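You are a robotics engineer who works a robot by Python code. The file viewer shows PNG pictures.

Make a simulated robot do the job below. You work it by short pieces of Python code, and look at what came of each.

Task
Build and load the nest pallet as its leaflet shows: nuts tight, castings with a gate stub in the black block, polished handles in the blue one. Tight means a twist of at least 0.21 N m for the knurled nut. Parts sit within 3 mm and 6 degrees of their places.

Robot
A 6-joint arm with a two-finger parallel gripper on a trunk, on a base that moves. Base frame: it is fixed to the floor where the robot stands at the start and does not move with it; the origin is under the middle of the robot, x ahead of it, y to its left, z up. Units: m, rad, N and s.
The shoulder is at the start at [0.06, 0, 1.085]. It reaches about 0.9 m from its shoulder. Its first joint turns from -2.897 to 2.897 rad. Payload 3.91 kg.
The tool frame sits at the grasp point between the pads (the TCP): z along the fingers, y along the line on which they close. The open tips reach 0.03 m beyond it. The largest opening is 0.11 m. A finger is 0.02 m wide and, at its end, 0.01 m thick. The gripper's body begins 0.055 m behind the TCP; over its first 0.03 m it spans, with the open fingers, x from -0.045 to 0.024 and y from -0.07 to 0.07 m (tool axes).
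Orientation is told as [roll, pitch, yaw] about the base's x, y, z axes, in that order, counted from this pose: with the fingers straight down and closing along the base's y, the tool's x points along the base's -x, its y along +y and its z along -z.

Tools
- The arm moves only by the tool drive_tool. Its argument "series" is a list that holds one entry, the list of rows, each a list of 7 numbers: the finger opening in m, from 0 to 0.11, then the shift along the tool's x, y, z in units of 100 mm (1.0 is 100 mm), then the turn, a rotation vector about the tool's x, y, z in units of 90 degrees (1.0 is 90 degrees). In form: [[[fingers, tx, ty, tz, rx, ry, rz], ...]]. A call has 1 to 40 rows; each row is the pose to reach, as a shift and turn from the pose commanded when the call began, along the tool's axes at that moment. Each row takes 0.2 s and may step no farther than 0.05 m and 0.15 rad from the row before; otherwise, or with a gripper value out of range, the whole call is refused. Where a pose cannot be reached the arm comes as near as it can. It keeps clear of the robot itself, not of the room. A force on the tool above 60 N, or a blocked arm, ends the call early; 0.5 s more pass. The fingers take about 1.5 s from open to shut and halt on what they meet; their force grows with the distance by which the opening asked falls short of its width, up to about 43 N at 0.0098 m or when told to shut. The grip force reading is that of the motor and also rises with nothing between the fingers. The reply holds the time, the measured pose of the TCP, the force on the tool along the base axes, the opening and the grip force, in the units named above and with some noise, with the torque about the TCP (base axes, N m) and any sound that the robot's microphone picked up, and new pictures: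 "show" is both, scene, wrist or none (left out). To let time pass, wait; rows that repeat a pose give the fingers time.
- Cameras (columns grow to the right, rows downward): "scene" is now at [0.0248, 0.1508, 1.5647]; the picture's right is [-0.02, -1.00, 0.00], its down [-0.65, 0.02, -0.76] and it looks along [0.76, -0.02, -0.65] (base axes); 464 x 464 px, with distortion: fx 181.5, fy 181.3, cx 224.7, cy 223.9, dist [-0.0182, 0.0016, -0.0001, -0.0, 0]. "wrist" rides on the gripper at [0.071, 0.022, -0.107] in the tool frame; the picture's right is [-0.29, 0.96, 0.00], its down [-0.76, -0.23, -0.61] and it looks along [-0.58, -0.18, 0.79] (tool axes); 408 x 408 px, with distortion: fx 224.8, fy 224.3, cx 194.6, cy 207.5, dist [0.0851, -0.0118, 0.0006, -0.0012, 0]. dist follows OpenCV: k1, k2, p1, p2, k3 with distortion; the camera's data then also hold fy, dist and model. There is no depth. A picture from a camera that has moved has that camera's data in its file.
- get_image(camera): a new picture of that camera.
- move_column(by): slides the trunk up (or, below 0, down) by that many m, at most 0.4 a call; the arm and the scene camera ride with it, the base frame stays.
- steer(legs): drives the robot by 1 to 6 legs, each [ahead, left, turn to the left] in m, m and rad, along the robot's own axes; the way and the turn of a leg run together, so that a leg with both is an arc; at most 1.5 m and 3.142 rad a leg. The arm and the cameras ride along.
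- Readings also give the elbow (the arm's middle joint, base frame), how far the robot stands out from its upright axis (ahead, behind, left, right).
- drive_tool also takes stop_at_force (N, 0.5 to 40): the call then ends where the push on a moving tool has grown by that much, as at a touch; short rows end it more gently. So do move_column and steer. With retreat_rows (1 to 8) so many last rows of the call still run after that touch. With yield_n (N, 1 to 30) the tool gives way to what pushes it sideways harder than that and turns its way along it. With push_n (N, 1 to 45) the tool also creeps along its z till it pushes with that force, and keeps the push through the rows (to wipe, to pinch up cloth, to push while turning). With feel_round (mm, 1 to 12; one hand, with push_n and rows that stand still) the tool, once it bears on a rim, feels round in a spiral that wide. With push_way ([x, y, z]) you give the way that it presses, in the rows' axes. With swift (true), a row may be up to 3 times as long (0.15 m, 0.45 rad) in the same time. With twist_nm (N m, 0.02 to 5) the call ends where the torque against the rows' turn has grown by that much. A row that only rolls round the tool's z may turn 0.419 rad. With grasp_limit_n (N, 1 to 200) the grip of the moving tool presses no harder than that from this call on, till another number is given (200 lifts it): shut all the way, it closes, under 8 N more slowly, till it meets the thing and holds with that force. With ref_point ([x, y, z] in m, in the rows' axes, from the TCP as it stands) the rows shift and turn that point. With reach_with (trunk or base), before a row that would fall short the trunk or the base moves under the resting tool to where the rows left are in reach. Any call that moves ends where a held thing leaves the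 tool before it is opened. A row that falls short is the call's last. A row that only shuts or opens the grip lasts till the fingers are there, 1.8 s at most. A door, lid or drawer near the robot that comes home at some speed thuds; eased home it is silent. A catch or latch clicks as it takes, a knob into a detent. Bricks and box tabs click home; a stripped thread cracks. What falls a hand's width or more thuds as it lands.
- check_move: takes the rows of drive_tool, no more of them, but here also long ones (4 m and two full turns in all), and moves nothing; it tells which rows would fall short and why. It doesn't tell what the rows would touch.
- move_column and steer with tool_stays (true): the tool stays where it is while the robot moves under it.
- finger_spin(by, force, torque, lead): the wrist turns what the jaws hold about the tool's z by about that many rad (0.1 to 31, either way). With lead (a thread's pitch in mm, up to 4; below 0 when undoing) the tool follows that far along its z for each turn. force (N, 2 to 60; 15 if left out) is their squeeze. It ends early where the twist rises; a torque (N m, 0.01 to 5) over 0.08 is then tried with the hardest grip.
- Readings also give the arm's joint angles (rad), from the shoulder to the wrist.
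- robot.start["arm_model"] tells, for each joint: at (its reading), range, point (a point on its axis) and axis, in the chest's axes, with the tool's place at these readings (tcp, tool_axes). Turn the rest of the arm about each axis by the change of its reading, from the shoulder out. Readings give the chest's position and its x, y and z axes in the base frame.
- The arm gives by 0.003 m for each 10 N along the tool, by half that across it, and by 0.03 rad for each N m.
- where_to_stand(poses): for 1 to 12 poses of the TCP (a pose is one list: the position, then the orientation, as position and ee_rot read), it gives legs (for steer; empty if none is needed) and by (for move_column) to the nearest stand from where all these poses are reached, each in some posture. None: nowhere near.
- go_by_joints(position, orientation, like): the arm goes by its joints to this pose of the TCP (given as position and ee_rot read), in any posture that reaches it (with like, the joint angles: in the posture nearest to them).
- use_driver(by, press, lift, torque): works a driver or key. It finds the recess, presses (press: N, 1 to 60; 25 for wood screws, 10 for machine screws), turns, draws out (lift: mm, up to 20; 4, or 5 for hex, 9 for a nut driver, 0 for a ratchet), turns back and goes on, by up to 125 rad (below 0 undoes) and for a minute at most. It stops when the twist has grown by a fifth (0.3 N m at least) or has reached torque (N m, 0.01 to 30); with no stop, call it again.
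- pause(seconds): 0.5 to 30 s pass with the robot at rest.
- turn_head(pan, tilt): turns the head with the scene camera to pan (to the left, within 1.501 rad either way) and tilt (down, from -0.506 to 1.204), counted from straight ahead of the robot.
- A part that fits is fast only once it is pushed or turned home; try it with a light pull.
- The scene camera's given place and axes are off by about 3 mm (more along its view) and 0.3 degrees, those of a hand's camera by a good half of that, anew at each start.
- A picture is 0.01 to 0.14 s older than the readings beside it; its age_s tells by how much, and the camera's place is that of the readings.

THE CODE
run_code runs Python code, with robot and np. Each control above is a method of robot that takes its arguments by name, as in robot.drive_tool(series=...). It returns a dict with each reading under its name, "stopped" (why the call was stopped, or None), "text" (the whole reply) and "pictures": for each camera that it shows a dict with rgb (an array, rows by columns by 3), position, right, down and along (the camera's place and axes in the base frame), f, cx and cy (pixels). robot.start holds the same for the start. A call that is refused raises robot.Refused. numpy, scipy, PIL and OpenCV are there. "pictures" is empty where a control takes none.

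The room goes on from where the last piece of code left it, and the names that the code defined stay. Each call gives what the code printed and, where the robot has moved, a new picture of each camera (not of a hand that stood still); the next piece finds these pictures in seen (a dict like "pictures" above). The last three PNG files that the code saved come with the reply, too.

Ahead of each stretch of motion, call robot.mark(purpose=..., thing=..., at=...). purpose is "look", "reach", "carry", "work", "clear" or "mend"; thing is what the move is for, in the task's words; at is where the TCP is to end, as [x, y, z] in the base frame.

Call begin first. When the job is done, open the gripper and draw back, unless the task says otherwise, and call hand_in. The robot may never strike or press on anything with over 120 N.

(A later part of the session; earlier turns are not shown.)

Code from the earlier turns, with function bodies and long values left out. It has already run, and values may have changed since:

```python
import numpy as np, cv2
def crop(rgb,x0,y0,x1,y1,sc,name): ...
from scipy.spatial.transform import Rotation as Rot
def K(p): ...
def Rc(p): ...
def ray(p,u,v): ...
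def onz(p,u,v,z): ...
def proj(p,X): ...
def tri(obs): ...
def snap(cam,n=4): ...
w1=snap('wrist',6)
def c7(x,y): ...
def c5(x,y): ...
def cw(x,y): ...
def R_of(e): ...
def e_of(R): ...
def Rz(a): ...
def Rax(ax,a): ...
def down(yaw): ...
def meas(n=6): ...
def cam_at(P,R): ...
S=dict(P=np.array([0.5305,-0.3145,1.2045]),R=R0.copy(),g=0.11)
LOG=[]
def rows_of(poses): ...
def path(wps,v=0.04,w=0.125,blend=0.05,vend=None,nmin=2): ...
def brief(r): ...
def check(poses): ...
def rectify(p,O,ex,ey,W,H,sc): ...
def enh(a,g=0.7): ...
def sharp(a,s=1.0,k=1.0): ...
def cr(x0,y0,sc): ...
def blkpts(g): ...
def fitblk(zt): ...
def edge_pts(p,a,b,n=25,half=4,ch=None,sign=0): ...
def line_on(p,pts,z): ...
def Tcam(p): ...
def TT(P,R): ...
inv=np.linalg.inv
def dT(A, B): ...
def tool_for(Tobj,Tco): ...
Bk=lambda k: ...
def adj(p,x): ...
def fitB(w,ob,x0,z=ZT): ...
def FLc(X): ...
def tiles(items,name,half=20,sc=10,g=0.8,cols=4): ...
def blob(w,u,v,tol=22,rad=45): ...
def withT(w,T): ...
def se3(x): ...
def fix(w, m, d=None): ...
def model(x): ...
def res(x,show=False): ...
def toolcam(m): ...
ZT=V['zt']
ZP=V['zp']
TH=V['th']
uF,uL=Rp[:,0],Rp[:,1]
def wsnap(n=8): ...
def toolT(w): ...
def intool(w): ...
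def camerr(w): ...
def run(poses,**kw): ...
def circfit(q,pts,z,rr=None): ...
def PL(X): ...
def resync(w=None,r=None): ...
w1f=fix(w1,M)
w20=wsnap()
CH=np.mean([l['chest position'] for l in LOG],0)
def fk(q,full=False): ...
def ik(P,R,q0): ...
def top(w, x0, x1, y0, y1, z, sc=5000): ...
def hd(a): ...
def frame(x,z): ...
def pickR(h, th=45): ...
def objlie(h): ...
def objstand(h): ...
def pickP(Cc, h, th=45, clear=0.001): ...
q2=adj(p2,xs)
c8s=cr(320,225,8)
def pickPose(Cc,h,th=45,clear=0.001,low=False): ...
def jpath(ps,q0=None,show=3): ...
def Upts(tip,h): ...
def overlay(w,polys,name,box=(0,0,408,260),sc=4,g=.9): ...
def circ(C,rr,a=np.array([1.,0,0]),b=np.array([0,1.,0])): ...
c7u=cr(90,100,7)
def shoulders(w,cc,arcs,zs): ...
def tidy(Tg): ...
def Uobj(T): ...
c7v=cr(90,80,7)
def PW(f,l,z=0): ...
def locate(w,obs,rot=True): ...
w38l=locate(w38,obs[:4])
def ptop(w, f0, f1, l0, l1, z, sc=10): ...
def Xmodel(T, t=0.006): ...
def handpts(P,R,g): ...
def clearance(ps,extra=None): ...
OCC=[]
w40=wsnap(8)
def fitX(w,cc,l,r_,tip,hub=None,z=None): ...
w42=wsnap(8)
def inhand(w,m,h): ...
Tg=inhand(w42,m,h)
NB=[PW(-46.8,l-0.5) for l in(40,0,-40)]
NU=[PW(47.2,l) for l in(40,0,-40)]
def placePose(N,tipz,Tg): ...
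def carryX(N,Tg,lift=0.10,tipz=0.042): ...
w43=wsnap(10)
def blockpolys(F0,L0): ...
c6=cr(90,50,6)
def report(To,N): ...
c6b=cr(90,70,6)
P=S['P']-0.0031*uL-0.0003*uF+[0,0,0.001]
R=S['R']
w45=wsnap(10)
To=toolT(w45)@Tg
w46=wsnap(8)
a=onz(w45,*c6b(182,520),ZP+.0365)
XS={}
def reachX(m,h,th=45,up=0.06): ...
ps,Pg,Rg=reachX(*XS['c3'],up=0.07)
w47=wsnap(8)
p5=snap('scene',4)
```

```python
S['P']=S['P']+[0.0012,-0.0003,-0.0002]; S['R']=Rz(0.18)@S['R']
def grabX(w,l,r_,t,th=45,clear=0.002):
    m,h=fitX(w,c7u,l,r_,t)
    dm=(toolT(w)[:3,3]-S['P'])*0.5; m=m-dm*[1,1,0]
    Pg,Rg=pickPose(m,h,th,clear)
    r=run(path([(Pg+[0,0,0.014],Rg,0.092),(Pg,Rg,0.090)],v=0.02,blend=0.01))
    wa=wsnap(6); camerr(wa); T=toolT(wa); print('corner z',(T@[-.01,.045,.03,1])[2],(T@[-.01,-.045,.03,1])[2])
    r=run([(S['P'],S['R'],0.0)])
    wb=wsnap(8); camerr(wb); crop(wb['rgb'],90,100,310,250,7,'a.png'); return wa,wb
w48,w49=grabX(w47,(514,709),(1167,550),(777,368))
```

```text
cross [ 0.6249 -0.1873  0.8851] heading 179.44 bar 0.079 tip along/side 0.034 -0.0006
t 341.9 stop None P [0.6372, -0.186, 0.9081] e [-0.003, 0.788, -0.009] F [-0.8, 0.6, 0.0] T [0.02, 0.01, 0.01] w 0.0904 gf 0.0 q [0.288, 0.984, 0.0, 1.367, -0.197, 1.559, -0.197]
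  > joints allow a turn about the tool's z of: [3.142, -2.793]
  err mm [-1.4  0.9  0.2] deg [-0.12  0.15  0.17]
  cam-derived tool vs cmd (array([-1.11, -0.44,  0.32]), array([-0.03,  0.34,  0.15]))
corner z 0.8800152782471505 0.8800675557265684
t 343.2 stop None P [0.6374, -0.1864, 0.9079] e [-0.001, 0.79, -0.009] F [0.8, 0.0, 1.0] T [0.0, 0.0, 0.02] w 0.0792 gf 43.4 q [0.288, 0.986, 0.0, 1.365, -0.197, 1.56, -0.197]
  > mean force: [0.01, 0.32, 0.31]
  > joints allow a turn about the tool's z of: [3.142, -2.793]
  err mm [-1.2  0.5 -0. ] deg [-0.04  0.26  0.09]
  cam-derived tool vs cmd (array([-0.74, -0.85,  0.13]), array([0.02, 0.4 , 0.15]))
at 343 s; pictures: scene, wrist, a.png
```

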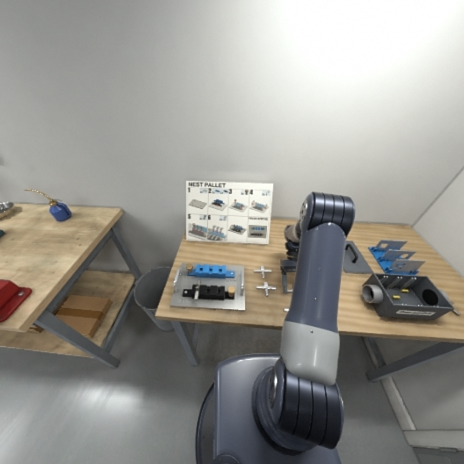

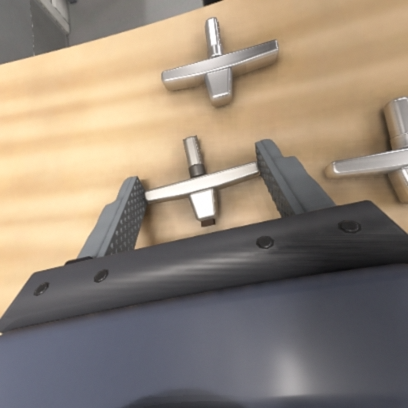

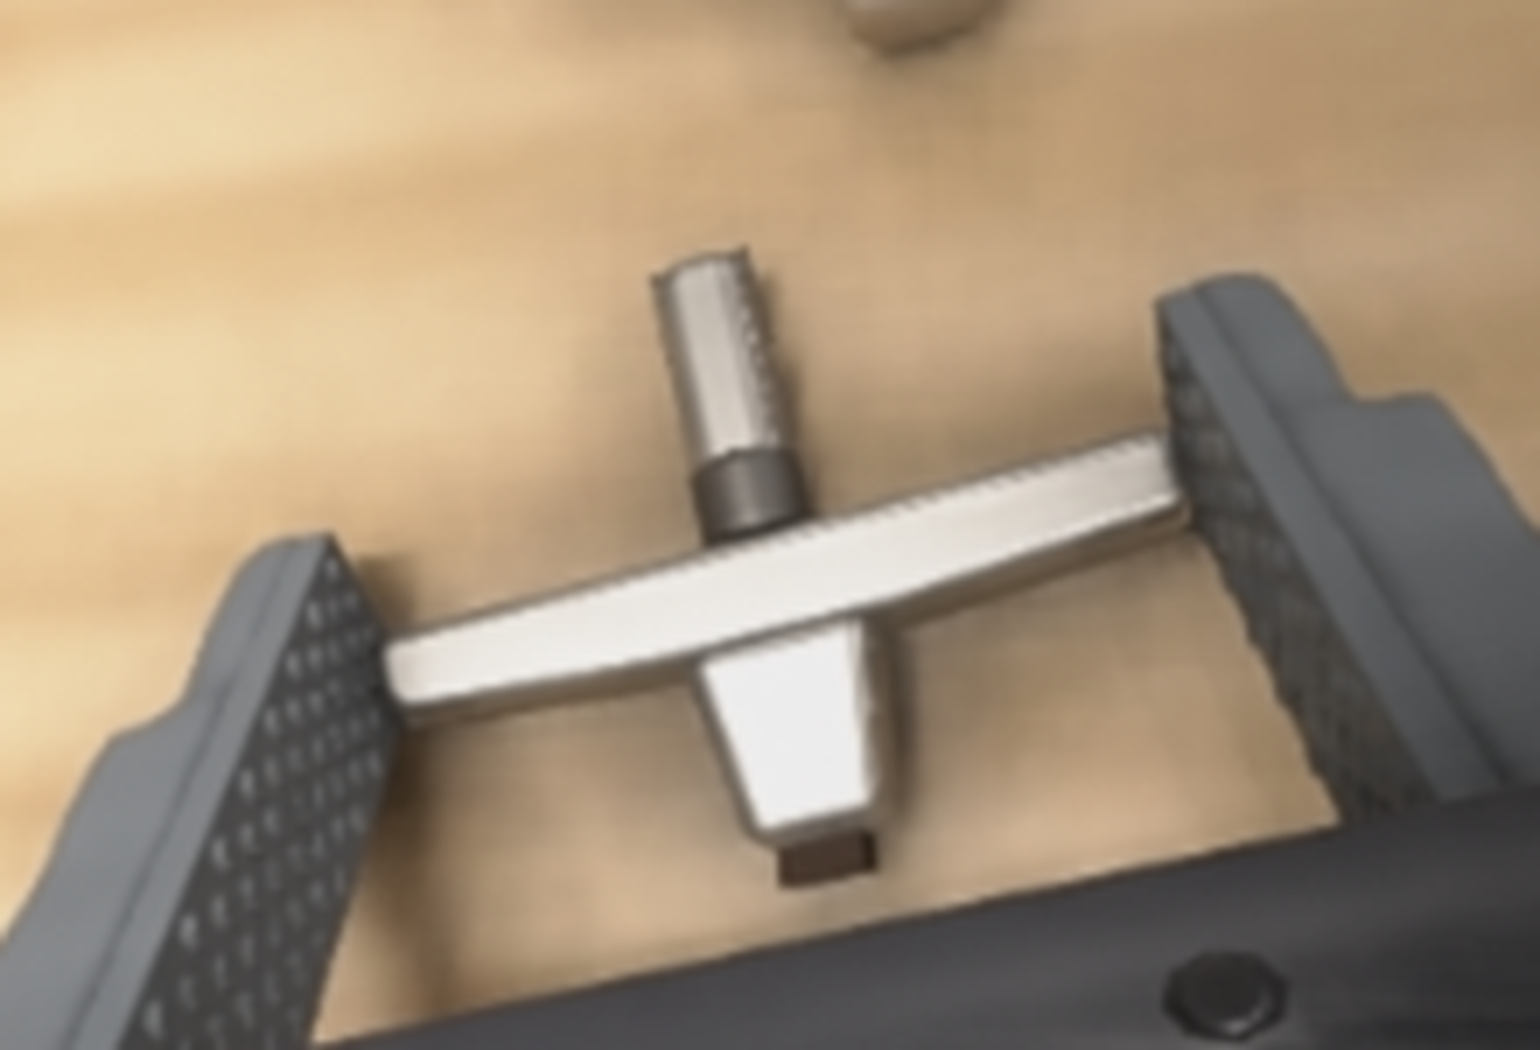

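```python
a=onz(w38l,*c7v(603,603),ZP); print(PL(a))
for hh in(36,37,38,39): print(hh,proj(w38l,PW(-27,61.5,hh)),proj(w38l,PW(-27,61.5,0)),c7v(660,833),c7v(603,603))
for hh in(7,8,9): print(hh,proj(w38l,PW(-32.8,100.3,hh)),proj(w38l,PW(-32.8,100.3,0)),c7v(484,602),c7v(472,535))
for Hh in(36.2,37.2,38):
  for wd in(19.6,19.2):
    Fr,Ff=-46.8+wd,-46.8-wd
    obs=[(PW(Fr,-33.5+.3,Hh),c6(110,122)),(PW(Fr,-8,Hh),c6(278,328)),(PW(Ff,-8,Hh),c6(702,197)),(PW(Fr,6.8,Hh),c6(353,420)),(PW(Fr,32,Hh),c6(438,522)),(PW(Ff,32,Hh),c6(757,437)),(PW(Fr,46.8,Hh),c6(478,572)),(PW(Fr,61,Hh),c6(512,610)),(PW(Ff,61,Hh),c6(783,535)),(PW(47.2-wd,61.5,Hh),c6(150,708)),(PW(-98.3,139.7),c6(948,480))]
    print(Hh,wd,end=''); locate(w43,obs)
m,h=fitX(w49,c7u,(385,673),(1175,470),(702,260)); Tg1=Tg.copy(); Tg=inhand(w49,m,h)
```

```text
[-29.4  55.5   0. ]
36 [[183.6025 197.3074]] [[176.2522 163.65  ]] (183.85714285714286, 198.57142857142856) (175.71428571428572, 165.71428571428572)
37 [[183.8088 198.255 ]] [[176.2522 163.65  ]] (183.85714285714286, 198.57142857142856) (175.71428571428572, 165.71428571428572)
38 [[184.0152 199.2034]] [[176.2522 163.65  ]] (183.85714285714286, 198.57142857142856) (175.71428571428572, 165.71428571428572)
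39 [[184.2217 200.1527]] [[176.2522 163.65  ]] (183.85714285714286, 198.57142857142856) (175.71428571428572, 165.71428571428572)
7 [[158.9554 161.609 ]] [[157.3026 153.8885]] (158.71428571428572, 165.57142857142856) (157.0, 156.0)
8 [[159.1916 162.7144]] [[157.3026 153.8885]] (158.71428571428572, 165.57142857142856) (157.0, 156.0)
9 [[159.4278 163.8205]] [[157.3026 153.8885]] (158.71428571428572, 165.57142857142856) (157.0, 156.0)
36.2 19.6  locate: shift mm [ 1.5 -3.3 -0.1] deg [-0.03 -0.06  0.13] res px [-0.1  0.6  0.1  0.7  0.5 -0.5 -0.8 -0.6 -0.3  0.3  0.3 -1.2 -0.3  0.  -0.6  0.3  0.   0.2  0.9 -0.2  0.4  0.4]
36.2 19.2  locate: shift mm [ 1.5 -2.6 -0.9] deg [ 0.06 -0.05  0.1 ] res px [ 0.   0.2  0.4  0.5 -0.1 -0.4 -0.5 -0.6  0.1  0.3 -0.1 -1.   0.1  0.1 -0.2  0.3 -0.3  0.4  0.2  0.1  0.6  0.3]
37.2 19.6  locate: shift mm [ 1.5 -3.2  1. ] deg [-0.1  -0.09  0.14] res px [-0.1  0.5  0.1  0.7  0.5 -0.5 -0.8 -0.6 -0.3  0.3  0.3 -1.1 -0.3  0.1 -0.6  0.4  0.   0.3  0.9 -0.2  0.2 -0.2]
37.2 19.2  locate: shift mm [ 1.5 -2.5  0.2] deg [-0.01 -0.09  0.11] res px [ 0.   0.1  0.4  0.5 -0.1 -0.3 -0.5 -0.6  0.1  0.4 -0.1 -0.9  0.1  0.1 -0.2  0.4 -0.3  0.5  0.2  0.2  0.5 -0.3]
38 19.6  locate: shift mm [ 1.4 -3.2  1.8] deg [-0.15 -0.11  0.15] res px [-0.   0.5  0.1  0.7  0.5 -0.4 -0.8 -0.6 -0.3  0.4  0.3 -1.  -0.3  0.2 -0.6  0.4  0.1  0.4  0.9 -0.1  0.1 -0.7]
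38 19.2  locate: shift mm [ 1.5 -2.4  1.1] deg [-0.06 -0.11  0.12] res px [ 0.   0.   0.4  0.5 -0.1 -0.3 -0.5 -0.6  0.1  0.4 -0.1 -0.8  0.1  0.2 -0.2  0.5 -0.3  0.6  0.2  0.2  0.4 -0.8]
  cross [ 0.6235 -0.1877  0.8851] heading 179.27 bar 0.0785 tip along/side 0.0337 -0.0006
[[ 0.712  -0.0041  0.7021 -0.0062]
 [ 0.0003  0.9999  0.0057 -0.0001]
 [-0.7021 -0.0039  0.712   0.0263]
 [ 0.      0.      0.      1.    ]]
at 343 s; pictures: none, as the robot has not moved
```

```python
S['P']=S['P']+[-0.001,-0.0001,0]; S['R']=Rax([0,1,0],0.25)@S['R']
N=NB[1]+0.0006*uL
ps,Ph,Rh=carryX(N,Tg)
robot.mark(purpose="carry",thing="second casting",at=(Ph-[0,0,0.04]).tolist())
r=run(ps)
w50=wsnap(10); camerr(w50); To=toolT(w50)@Tg; report(To,NB[1])
overlay(w50,[Xmodel(To,.005)]+blockpolys(-46.8,-0.5)+blockpolys(47.2,0),'a.png',box=(90,50,330,240),sc=6,g=.6)
crop(enh(w50['rgb'],.6),90,50,330,240,6,'b.png')
```

```text
20 [17, 48, 87, 100, 100, 97, 95, 80, 67, 57, 45, 25, 16, 21, 25, 31, 41, 41, 18, 5]
0 [ 0.638 -0.187  0.924] [ 0.29  0.95  1.37 -0.2   1.59 -0.2 ] True wrist [ 0.78 -0.19  1.07]
4 [ 0.634 -0.14   1.01 ] [ 0.22  0.66  1.5  -0.1   1.58 -0.41] True wrist [ 0.75 -0.15  1.18]
8 [ 0.628 -0.058  1.014] [ 0.12  0.46  1.72  0.12  1.29 -0.77] True wrist [ 0.69 -0.09  1.21]
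12 [0.622 0.025 1.017] [ 0.03  0.34  1.9   0.44  1.05 -1.25] True wrist [ 0.64 -0.05  1.21]
16 [0.616 0.107 1.021] [-0.07  0.33  2.02  0.91  0.91 -1.91] True wrist [ 0.61 -0.02  1.18]
19 [0.614 0.138 0.982] [-0.13  0.47  2.07  1.18  0.84 -2.31] True wrist [ 0.6  -0.01  1.13]
t 347.8 stop None P [0.615, 0.1378, 0.9811] e [-0.016, -0.773, 1.504] F [-0.5, 0.3, -1.6] T [-0.02, 0.02, 0.01] w 0.0792 gf 42.7 q [-0.129, 0.471, 0.0, 2.065, 1.182, 0.829, -2.309]
  > joints allow a turn about the tool's z of: [5.236, -0.698]
  err mm [ 0.6 -0.1 -1.2] deg [-0.33 -0.31  0.09]
  cam-derived tool vs cmd (array([ 1.98,  0.18, -0.65]), array([-0.33, -0.3 ,  0.08]))
  centre [-44.8   0.4  75.2] tip [-44.6   0.2  41.2] nest [-46.8  -0.5   0. ] yaw err 0.08 stem lean F,L deg [ 0.32 -0.31]
at 348 s; pictures: scene, wrist, a.png, b.png
```

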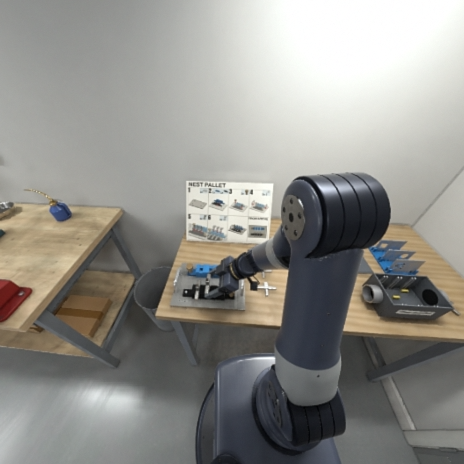

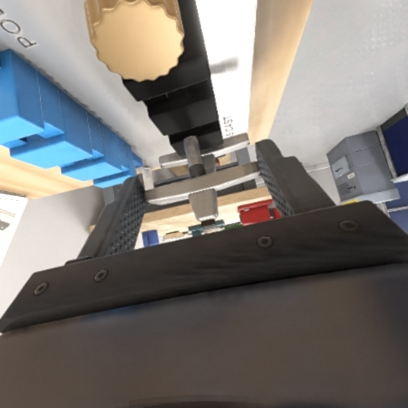

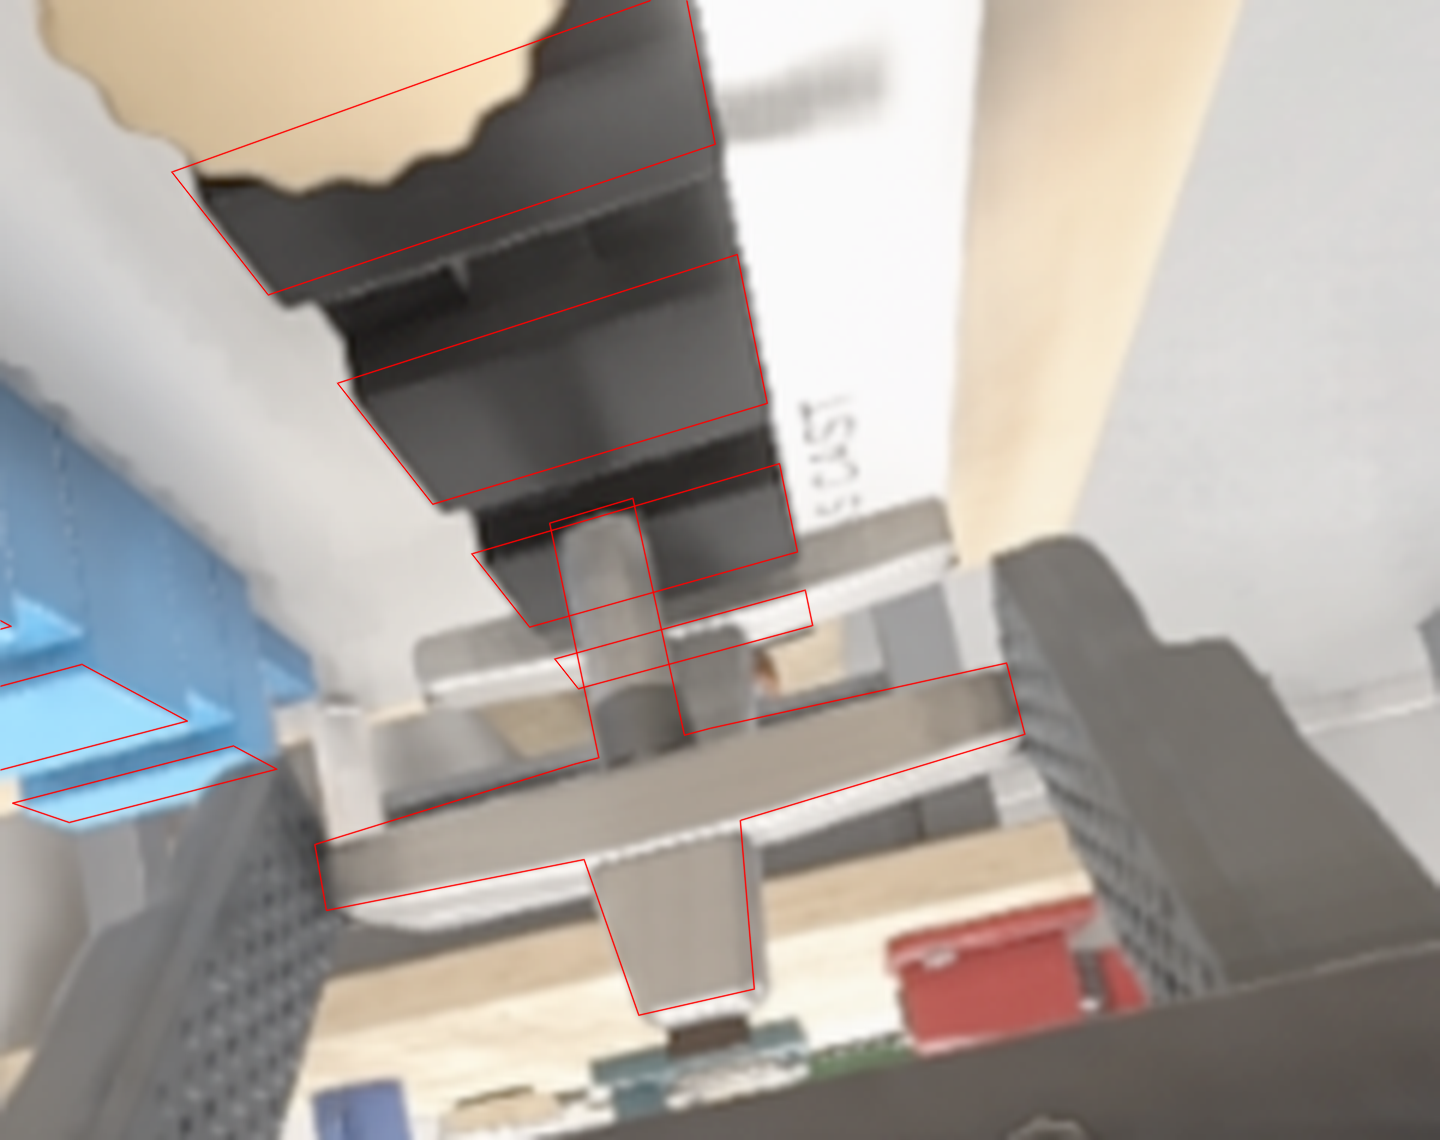

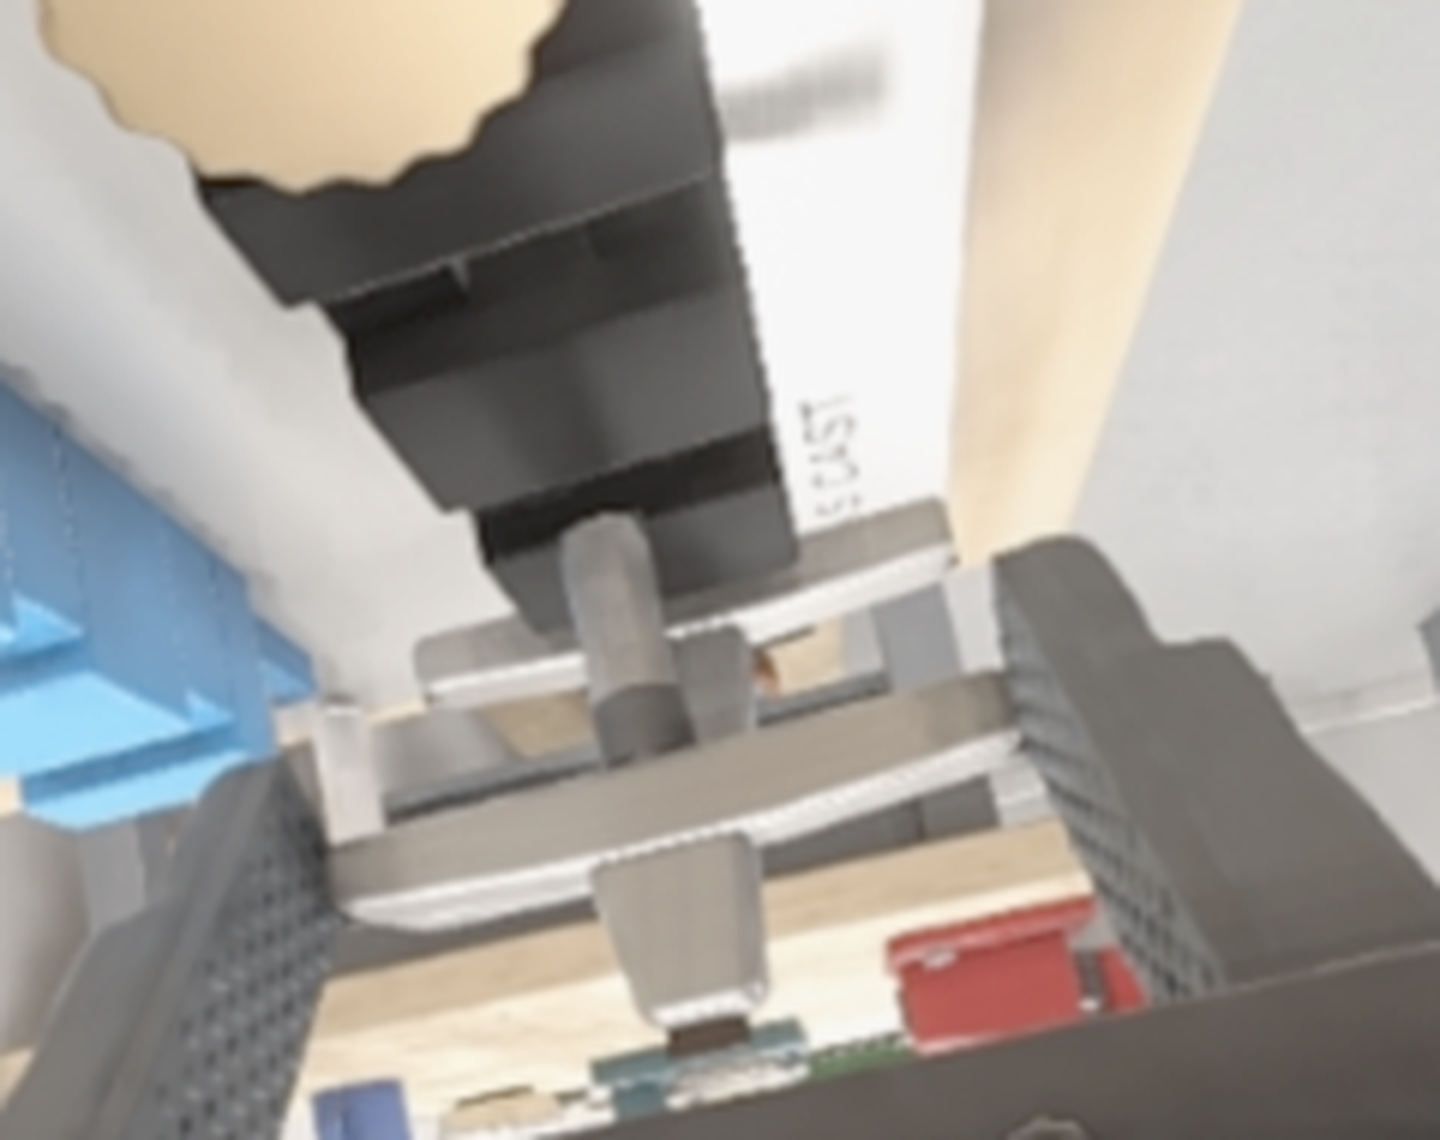

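```python
Hh=36.2; Fr,Ff=-46.8+19.6,-46.8-19.6
obs=[(PW(Fr,-48,Hh),c6(288,307)),(PW(Ff,-48,Hh),c6(718,172)),(PW(Fr,-33.2,Hh),c6(362,402)),(PW(Fr,-8,Hh),c6(445,514)),(PW(Ff,-8,Hh),c6(768,422)),(PW(Fr,6.8,Hh),c6(489,563)),(PW(Fr,32,Hh),c6(540,635)),(PW(Ff,32,Hh),c6(800,560)),(PW(47.2-19.6,32.5,Hh),c6(187,725))]
w50l=locate(w50,obs); To=toolT(w50l)@Tg; report(To,NB[1])
pts=[c6(*a) for a in[(42,30),(105,115),(200,172),(305,193),(405,183),(478,145),(535,80),(562,15)]]
for q_ in(w50,w50l):
    x,e=circfit(q_,pts,ZP+.0497); print('nut',PL([x[0],x[1],ZP+.0497]),x[2].round(4),e)
print('tip seen',proj(w50l,[(To@[0,0,.034,1])[:3]]),c6(603,515))
print('first casting ends',PL(onz(w50l,*c6(425,700),ZP+.040)),PL(onz(w50l,*c6(953,555),ZP+.040)))
```

```text
locate: shift mm [ 0.4 -3.5 -0.1] deg [-0.08 -0.1   0.12] res px [ 0.   1.   0.7 -0.4 -0.9 -0.1 -0.2  0.   0.4 -0.8 -1.   0.3 -0.6 -0.3 -0.2  0.1  1.7  0.1]
  centre [-44.7  -3.2  74.9] tip [-44.4  -3.4  40.9] nest [-46.8  -0.5   0. ] yaw err 0.2 stem lean F,L deg [ 0.43 -0.38]
nut [-46.5 -84.7  49.7] 0.0143 0.00010085357014255145
nut [-46.2 -88.4  49.7] 0.0143 9.726965952113251e-05
tip seen [[189.662  137.6976]] (190.08333333333331, 135.41666666666669)
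first casting ends [-7.5 36.2 40. ] [-87.2  35.6  40. ]
at 348 s; pictures: none, as the robot has not moved
```

```python
def dropX(dF,dL,To,depth=0.044,f=5):
    piv=(TT(S['P'],S['R'])@Tg)[:3,3]; dR=Rot.from_matrix(objstand(TH-180)@To[:3,:3].T).as_rotvec()*0.7; dR=Rot.from_rotvec(dR).as_matrix()
    P=piv+dR@(S['P']-piv)+dF/1000*uF+dL/1000*uL; R=dR@S['R']
    ds=[0.0005,.003,.007,.012,.017,.022,.027,.031,.034,.037,.040,depth]
    return run([(P-[0,0,d],R,0) for d in ds],stop_at_force=f)
r=dropX(-2.0,0.0,To)
w51=wsnap(10); camerr(w51); To=toolT(w51)@Tg; report(To,NB[1])
crop(enh(w51['rgb'],.6),90,70,330,260,6,'b.png')
```

```text
t 350.8 stop stopped in row 12: the force on the tool changed by as much as was asked; the commanded pose now lies on the row's line, as far along as the tool got P [0.6127, 0.1387, 0.9439] e [-0.003, -0.781, 1.495] F [0.3, 0.4, -2.0] T [-0.03, 0.0, -0.01] w 0.0792 gf 43.0 q [-0.127, 0.595, 0.0, 2.08, 1.302, 0.796, -2.482]
  > joints allow a turn about the tool's z of: [5.411, -0.524]
  > stopped in row 12: the force on the tool changed by as much as was asked; the commanded pose now lies on the row's line, as far along as the tool got
  err mm [0.3 0.7 0. ] deg [-0.13 -0.09  0.24]
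  cam-derived tool vs cmd (array([ 0.1 , -1.13, -0.38]), array([-0.2 , -0.14,  0.2 ]))
  centre [-48.7  -1.1  37.3] tip [-48.7  -1.    3.3] nest [-46.8  -0.5   0. ] yaw err 0.06 stem lean F,L deg [-0.15  0.08]
at 351 s; pictures: scene, wrist, b.png
```

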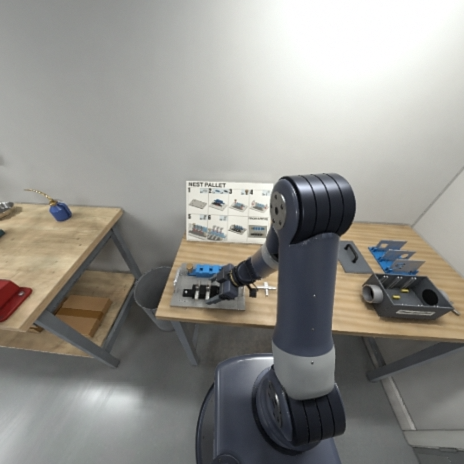

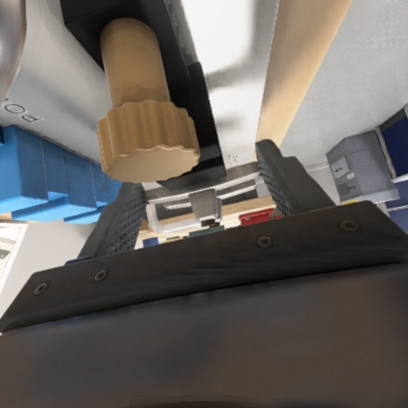

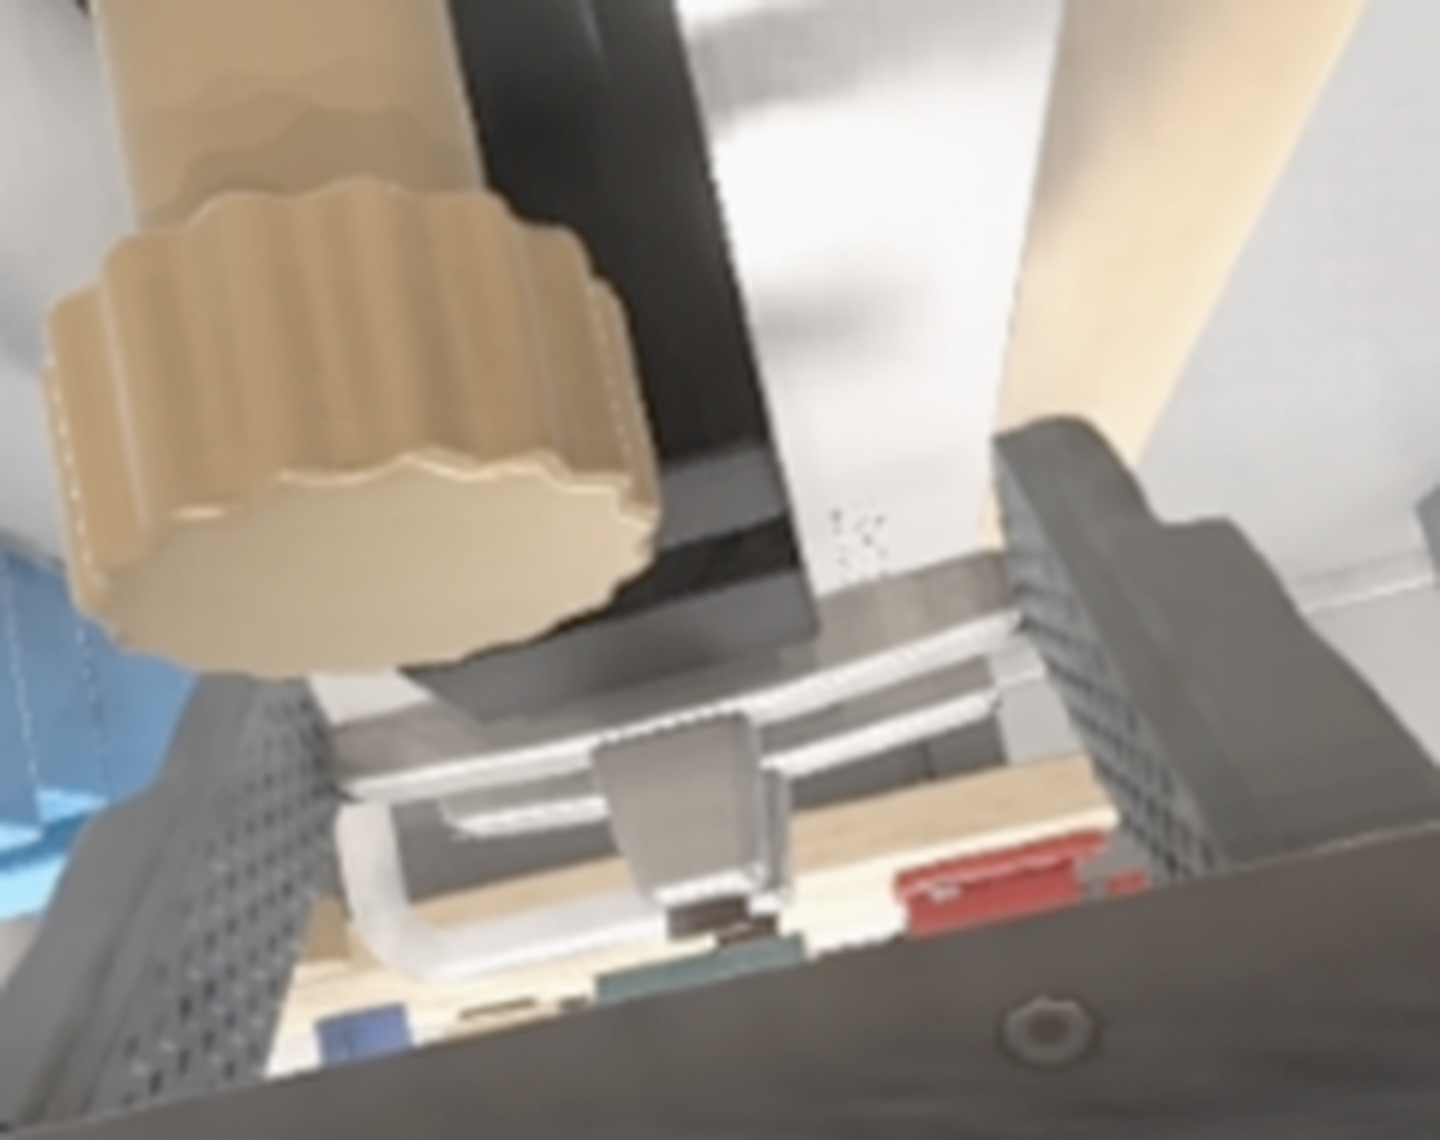

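```python
robot.mark(purpose="clear",thing="second casting",at=(S['P']+[0,0,0.07]).tolist())
r=run([(S['P'],S['R'],0.090)])
OCC.append((-46.8,-0.5,9,7,65)); OCC.append((-46.8,-0.5,40,7,43))
crop(w1['rgb'],0,90,160,250,8,'a.png')
print('wall foot',onz(q2,430,430,0),onz(q2,385,345,0),'table right edge',onz(q2,*c8s(760,50),ZT),onz(q2,*c8s(1150,420),ZT),'front edge',onz(q2,*c8s(100,845),ZT),onz(q2,*c8s(1100,905),ZT))
```

```text
t 351.5 stop None P [0.6128, 0.1389, 0.944] e [-0.004, -0.777, 1.495] F [-0.7, -0.3, -0.6] T [-0.02, -0.01, -0.01] w 0.0902 gf 0.0 q [-0.127, 0.595, 0.0, 2.08, 1.302, 0.794, -2.48]
  > mean force: [0.3, 0.16, -0.45]
  > joints allow a turn about the tool's z of: [5.411, -0.524]
  err mm [0.4 0.9 0.1] deg [-0.36 -0.11  0.2 ]
wall foot [ 0.2194 -1.0902  0.    ] [ 0.6521 -1.1154  0.    ] table right edge [ 0.977  -0.9849  0.8776] [ 0.6762 -0.9621  0.8776] front edge [ 0.481  -0.2727  0.8776] [ 0.444  -0.6952  0.8776]
at 351 s; pictures: scene, wrist, a.png
```

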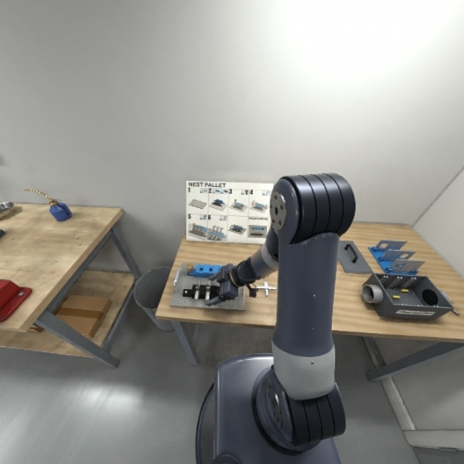

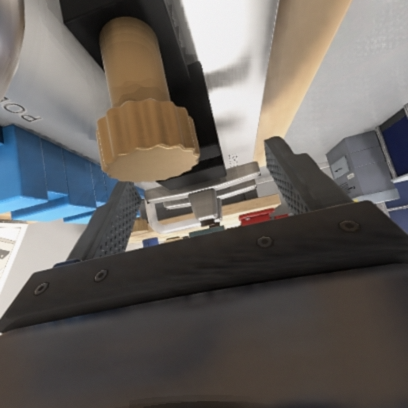

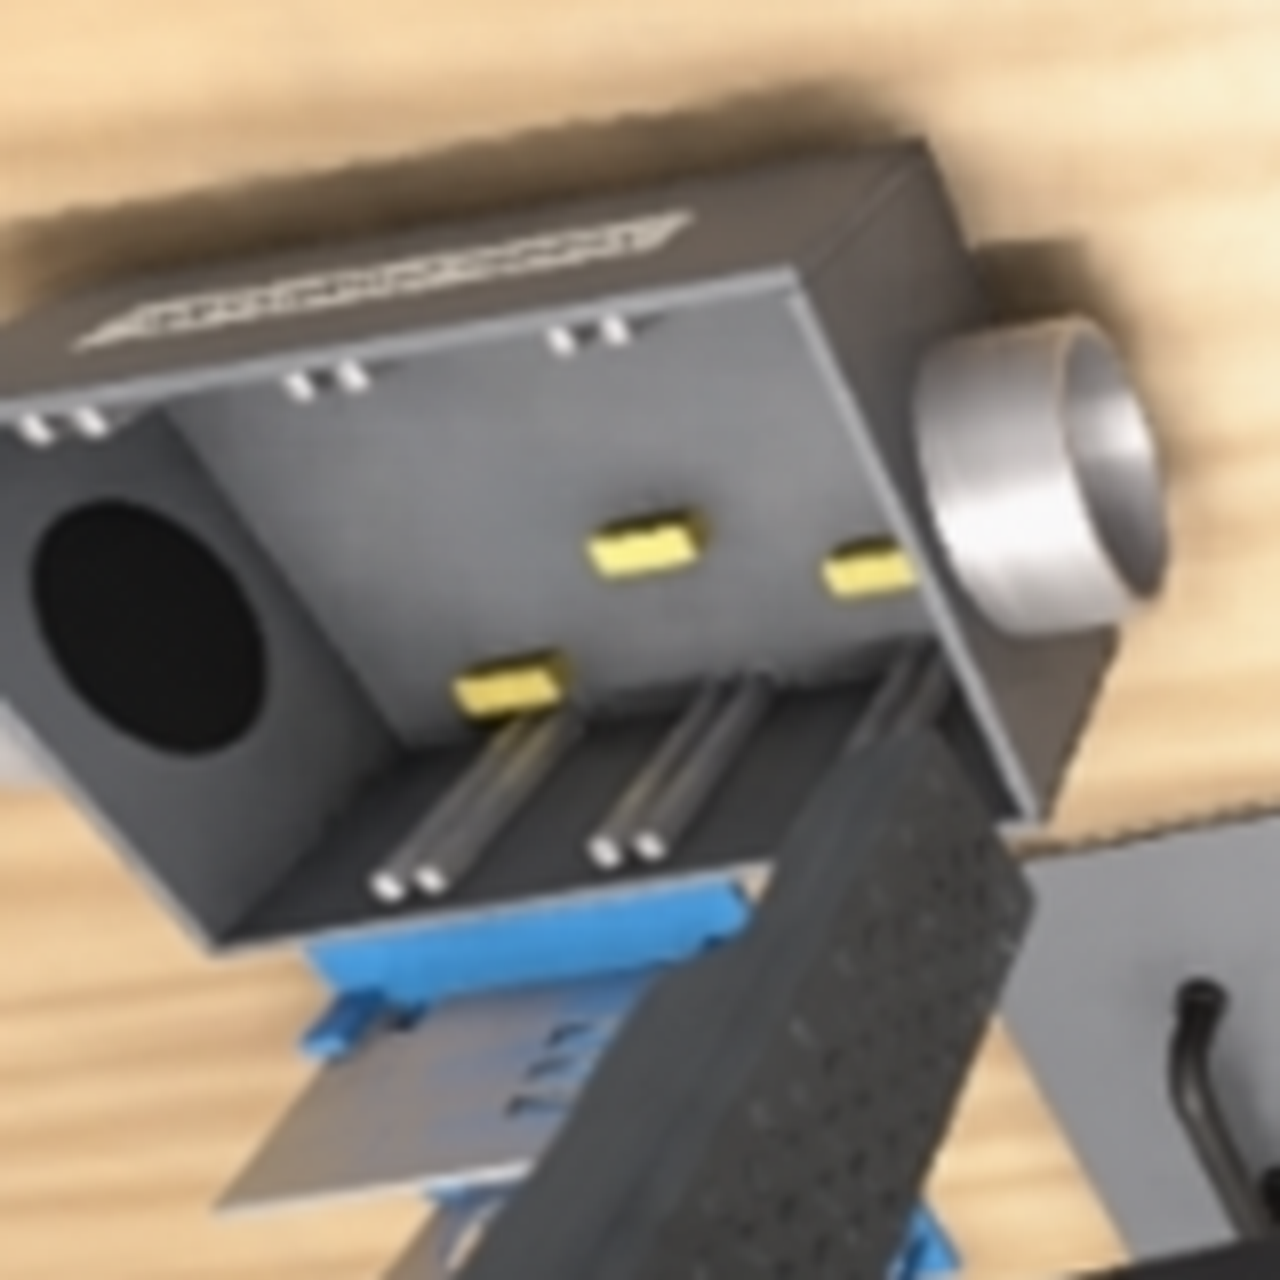

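```python
c8w=cr(0,90,8)
for nm,a,b in(('FLt',(793,268),(590,635)),('BLt',(1042,826),(432,392)),('BRt',(212,953),(857,413))): print(nm,tri([(w1f,*c8w(*a)),(q2,*c8s(*b))]))
a=onz(w1f,*c8w(922,137),ZT); print('FL bottom',a)
for hh in(.08,.09,.1): print(hh,proj(w1f,a+[0,0,hh]),c8w(793,268))
print('stub',onz(w1f,*c8w(1080,316),.93),onz(w1f,*c8w(1150,612),.93))
print('platform',[onz(w40,204,88,z) for z in(.65,.7)],[tri([(w40,131,69),(w42,113,45)])])
CH0=CH.copy()
for dy in(-.25,-.30,-.33):
    CH=CH0+[0,dy,0]
    for lean in(0,-10,-15):
        P,R=pickPose(np.array([.545,-.745,0]),288,lean*-1,0.002) if False else (np.array([.545,-.745,.91]),Rax(hd(18),-lean)@down(108))
        q,ok=ik(P,R,[1,.7,0,1.5,0,.9,-2.9]); print(dy,lean,R[:,2].round(2),q.round(2),ok)
CH=CH0
```

```text
FLt (array([ 0.5165, -0.4497,  0.9881]), [array([0.4, 0.3]), array([0.2, 0.1])])
BLt (array([ 0.6401, -0.4699,  0.9752]), [array([0.2, 0.4]), array([0.1, 0.2])])
BRt (array([ 0.6006, -0.62  ,  1.0127]), [array([0.5, 0.2]), array([0.2, 0.1])])
FL bottom [ 0.519  -0.4603  0.8776]
0.08 [[100.2747 120.549 ]] (98.6875, 123.0625)
0.09 [[ 98.062  122.6407]] (98.6875, 123.0625)
0.1 [[ 95.7392 124.8316]] (98.6875, 123.0625)
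stub [ 0.551  -0.4268  0.93  ] [ 0.6169 -0.4422  0.93  ]
platform [array([0.3169, 0.0014, 0.65  ]), array([ 0.351 , -0.0036,  0.7   ])] [(array([ 0.4162, -0.078 ,  0.8738]), [array([-0.,  0.]), array([ 0.1, -0. ])])]
-0.25 0 [ 0.  0. -1.] [ 1.07  0.88  0.    1.33 -0.    0.93 -2.96] True
-0.25 -10 [-0.05  0.17 -0.98] [ 1.09  0.96  0.    1.18  0.03  1.18 -2.99] True
-0.25 -15 [-0.08  0.25 -0.97] [ 1.09  1.01  0.    1.1   0.04  1.3  -2.99] True
-0.3 0 [ 0.  0. -1.] [ 1.02  0.8   0.    1.5  -0.    0.84 -2.91] True
-0.3 -10 [-0.05  0.17 -0.98] [ 1.04  0.87  0.    1.37  0.04  1.08 -2.95] True
-0.3 -15 [-0.08  0.25 -0.97] [ 1.05  0.91  0.    1.29  0.06  1.19 -2.96] True
-0.33 0 [ 0.  0. -1.] [ 0.99  0.75  0.    1.6  -0.    0.8  -2.87] True
-0.33 -10 [-0.05  0.17 -0.98] [ 1.01  0.82  0.    1.47  0.05  1.03 -2.92] True
-0.33 -15 [-0.08  0.25 -0.97] [ 1.02  0.86  0.    1.4   0.07  1.14 -2.94] True
at 351 s; pictures: none, as the robot has not moved
```

```python
for sh in([-.02,-.32,0],[-.01,-.30,0]):
    CH=CH0+np.array(sh); print(sh)
    for k in('c1','c4','c5'):
        P,R=pickPose(*XS[k],49,0.002); q,ok=ik(P,R,[-.4,1,0,1.2,0.3,1.7,.3]); q2_,ok2=ik(P+[0,0,.1],R,q); print(k,q.round(2),ok,q2_.round(2),ok2)
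    P,R=pickPose(*XS['c1'],49,0.002); Tg_=inv(TT(P,R))@TT(XS['c1'][0],objlie(XS['c1'][1]))
    for N in(NB[2],NU[0],NU[2]):
        for tz in(0.003,.08):
            P,R=placePose(N,tz,Tg_); q,ok=ik(P,R,[-.8,.7,0,1.6,1.2,.5,-2]); print('place',PL(N),tz,q.round(2),ok)
CH=CH0
```

```text
[-0.02, -0.32, 0]
c1 [-0.41  0.96  0.    1.48  0.38  1.5   0.32] True [-0.41  0.76  0.    1.47  0.38  1.69  0.4 ] True
c4 [-0.48  1.2   0.    0.92  0.43  1.77  0.49] True [-0.48  1.04  0.    0.91  0.45  1.92  0.56] True
c5 [-0.44  1.48  0.    0.32  0.4   2.1   0.52] False [-0.44  1.34  0.    0.31  0.44  2.24  0.6 ] False
place [-46.8 -40.5   0. ] 0.003 [-0.8   0.81  0.    1.55  1.17  0.47 -1.68] True
place [-46.8 -40.5   0. ] 0.08 [-0.8   0.66  0.    1.51  0.89  0.57 -1.37] True
place [47.2 40.   0. ] 0.003 [-0.76  1.06  0.    1.02  0.8   0.65 -1.28] True
place [47.2 40.   0. ] 0.08 [-0.76  0.94  0.    0.99  0.68  0.76 -1.13] True
place [ 47.2 -40.    0. ] 0.003 [-0.66  0.93  0.    1.29  0.96  0.63 -1.55] True
place [ 47.2 -40.    0. ] 0.08 [-0.66  0.8   0.    1.25  0.81  0.74 -1.35] True
[-0.01, -0.3, 0]
c1 [-0.37  0.94  0.    1.54  0.36  1.47  0.29] True [-0.37  0.72  0.    1.54  0.36  1.67  0.36] True
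c4 [-0.46  1.16  0.    1.01  0.41  1.73  0.45] True [-0.46  0.99  0.    1.01  0.42  1.89  0.52] True
c5 [-0.42  1.4   0.    0.5   0.36  2.03  0.46] False [-0.42  1.25  0.    0.49  0.4   2.17  0.53] False
place [-46.8 -40.5   0. ] 0.003 [-0.78  0.77  0.    1.63  1.24  0.47 -1.78] True
place [-46.8 -40.5   0. ] 0.08 [-0.78  0.61  0.    1.59  0.94  0.56 -1.43] True
place [47.2 40.   0. ] 0.003 [-0.75  1.01  0.    1.13  0.86  0.63 -1.36] True
place [47.2 40.   0. ] 0.08 [-0.75  0.89  0.    1.09  0.72  0.73 -1.19] True
place [ 47.2 -40.    0. ] 0.003 [-0.64  0.89  0.    1.37  1.01  0.62 -1.63] True
place [ 47.2 -40.    0. ] 0.08 [-0.64  0.76  0.    1.34  0.84  0.72 -1.41] True
at 351 s; pictures: none, as the robot has not moved
```

```python
Rl6=pickR(286,-8); print(e_of(Rl6),Rl6[:,2],Rl6[:,0])
Pl6=np.array([0.565,-0.435,1.045])
ps=path([(S['P']+[0,0,0.085],S['R'],0.092),(Pl6,Rl6,0.096)],blend=0.04,v=0.045,w=0.135)
print(len(ps),clearance(ps)); jpath(ps,show=5)
robot.mark(purpose="reach",thing="third casting",at=[0.545,-0.745,0.91])
r=run(ps)
r=robot.steer(legs=[[-0.02,-0.32,0]]); LOG.append(r); brief(r); print(r['robot x, y, heading'],r['chest position'])
w52=wsnap(8); resync(w52)
crop(w52['rgb'],90,60,310,250,6,'a.png')
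```

```text
[ 0.     -0.1396  1.85  ] [-0.0384  0.1338 -0.9903] [ 0.273  -0.9519 -0.1392]
17 [3, 31, 59, 67, 53, 59, 82, 113, 125, 126, 128, 129, 130, 132, 134, 135, 136]
0 [0.612 0.138 0.961] [-0.12  0.54  2.08  1.25  0.81 -2.41] True wrist [ 0.6  -0.01  1.11]
5 [ 0.6   -0.012  1.033] [ 0.28  0.29  1.99  0.66  1.14 -2.24] True wrist [ 0.6  -0.13  1.2 ]
10 [ 0.583 -0.223  1.039] [ 0.72  0.4   1.72  0.27  1.31 -2.56] True wrist [ 0.59 -0.3   1.23]
15 [ 0.566 -0.421  1.045] [ 0.98  0.63  1.31  0.05  1.35 -2.84] True wrist [ 0.57 -0.45  1.25]
16 [ 0.565 -0.435  1.045] [ 0.99  0.65  1.28  0.04  1.35 -2.86] True wrist [ 0.57 -0.46  1.25]
t 355.6 stop None P [0.5641, -0.4361, 1.045] e [-0.003, -0.137, 1.845] F [0.6, 0.3, -0.1] T [0.03, 0.01, -0.02] w 0.0961 gf 0.0 q [0.993, 0.642, 0.0, 1.285, 0.044, 1.346, -2.852]
  > joints allow a turn about the tool's z of: [5.76, 0.0]
  err mm [-0.9 -1.1  0. ] deg [-0.1  -0.2  -0.31]
t 357.9 stop None P [0.5437, -0.7565, 1.0451] e [-0.003, -0.137, 1.844] F [-0.3, 0.8, -0.5] T [-0.07, -0.03, -0.01] w 0.0961 gf 0.2 q [0.993, 0.644, 0.0, 1.283, 0.044, 1.347, -2.852]
[0.2196, -0.3655, -0.0] [0.219, -0.365, 1.0843]
at 358 s; pictures: scene, wrist, a.png
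```

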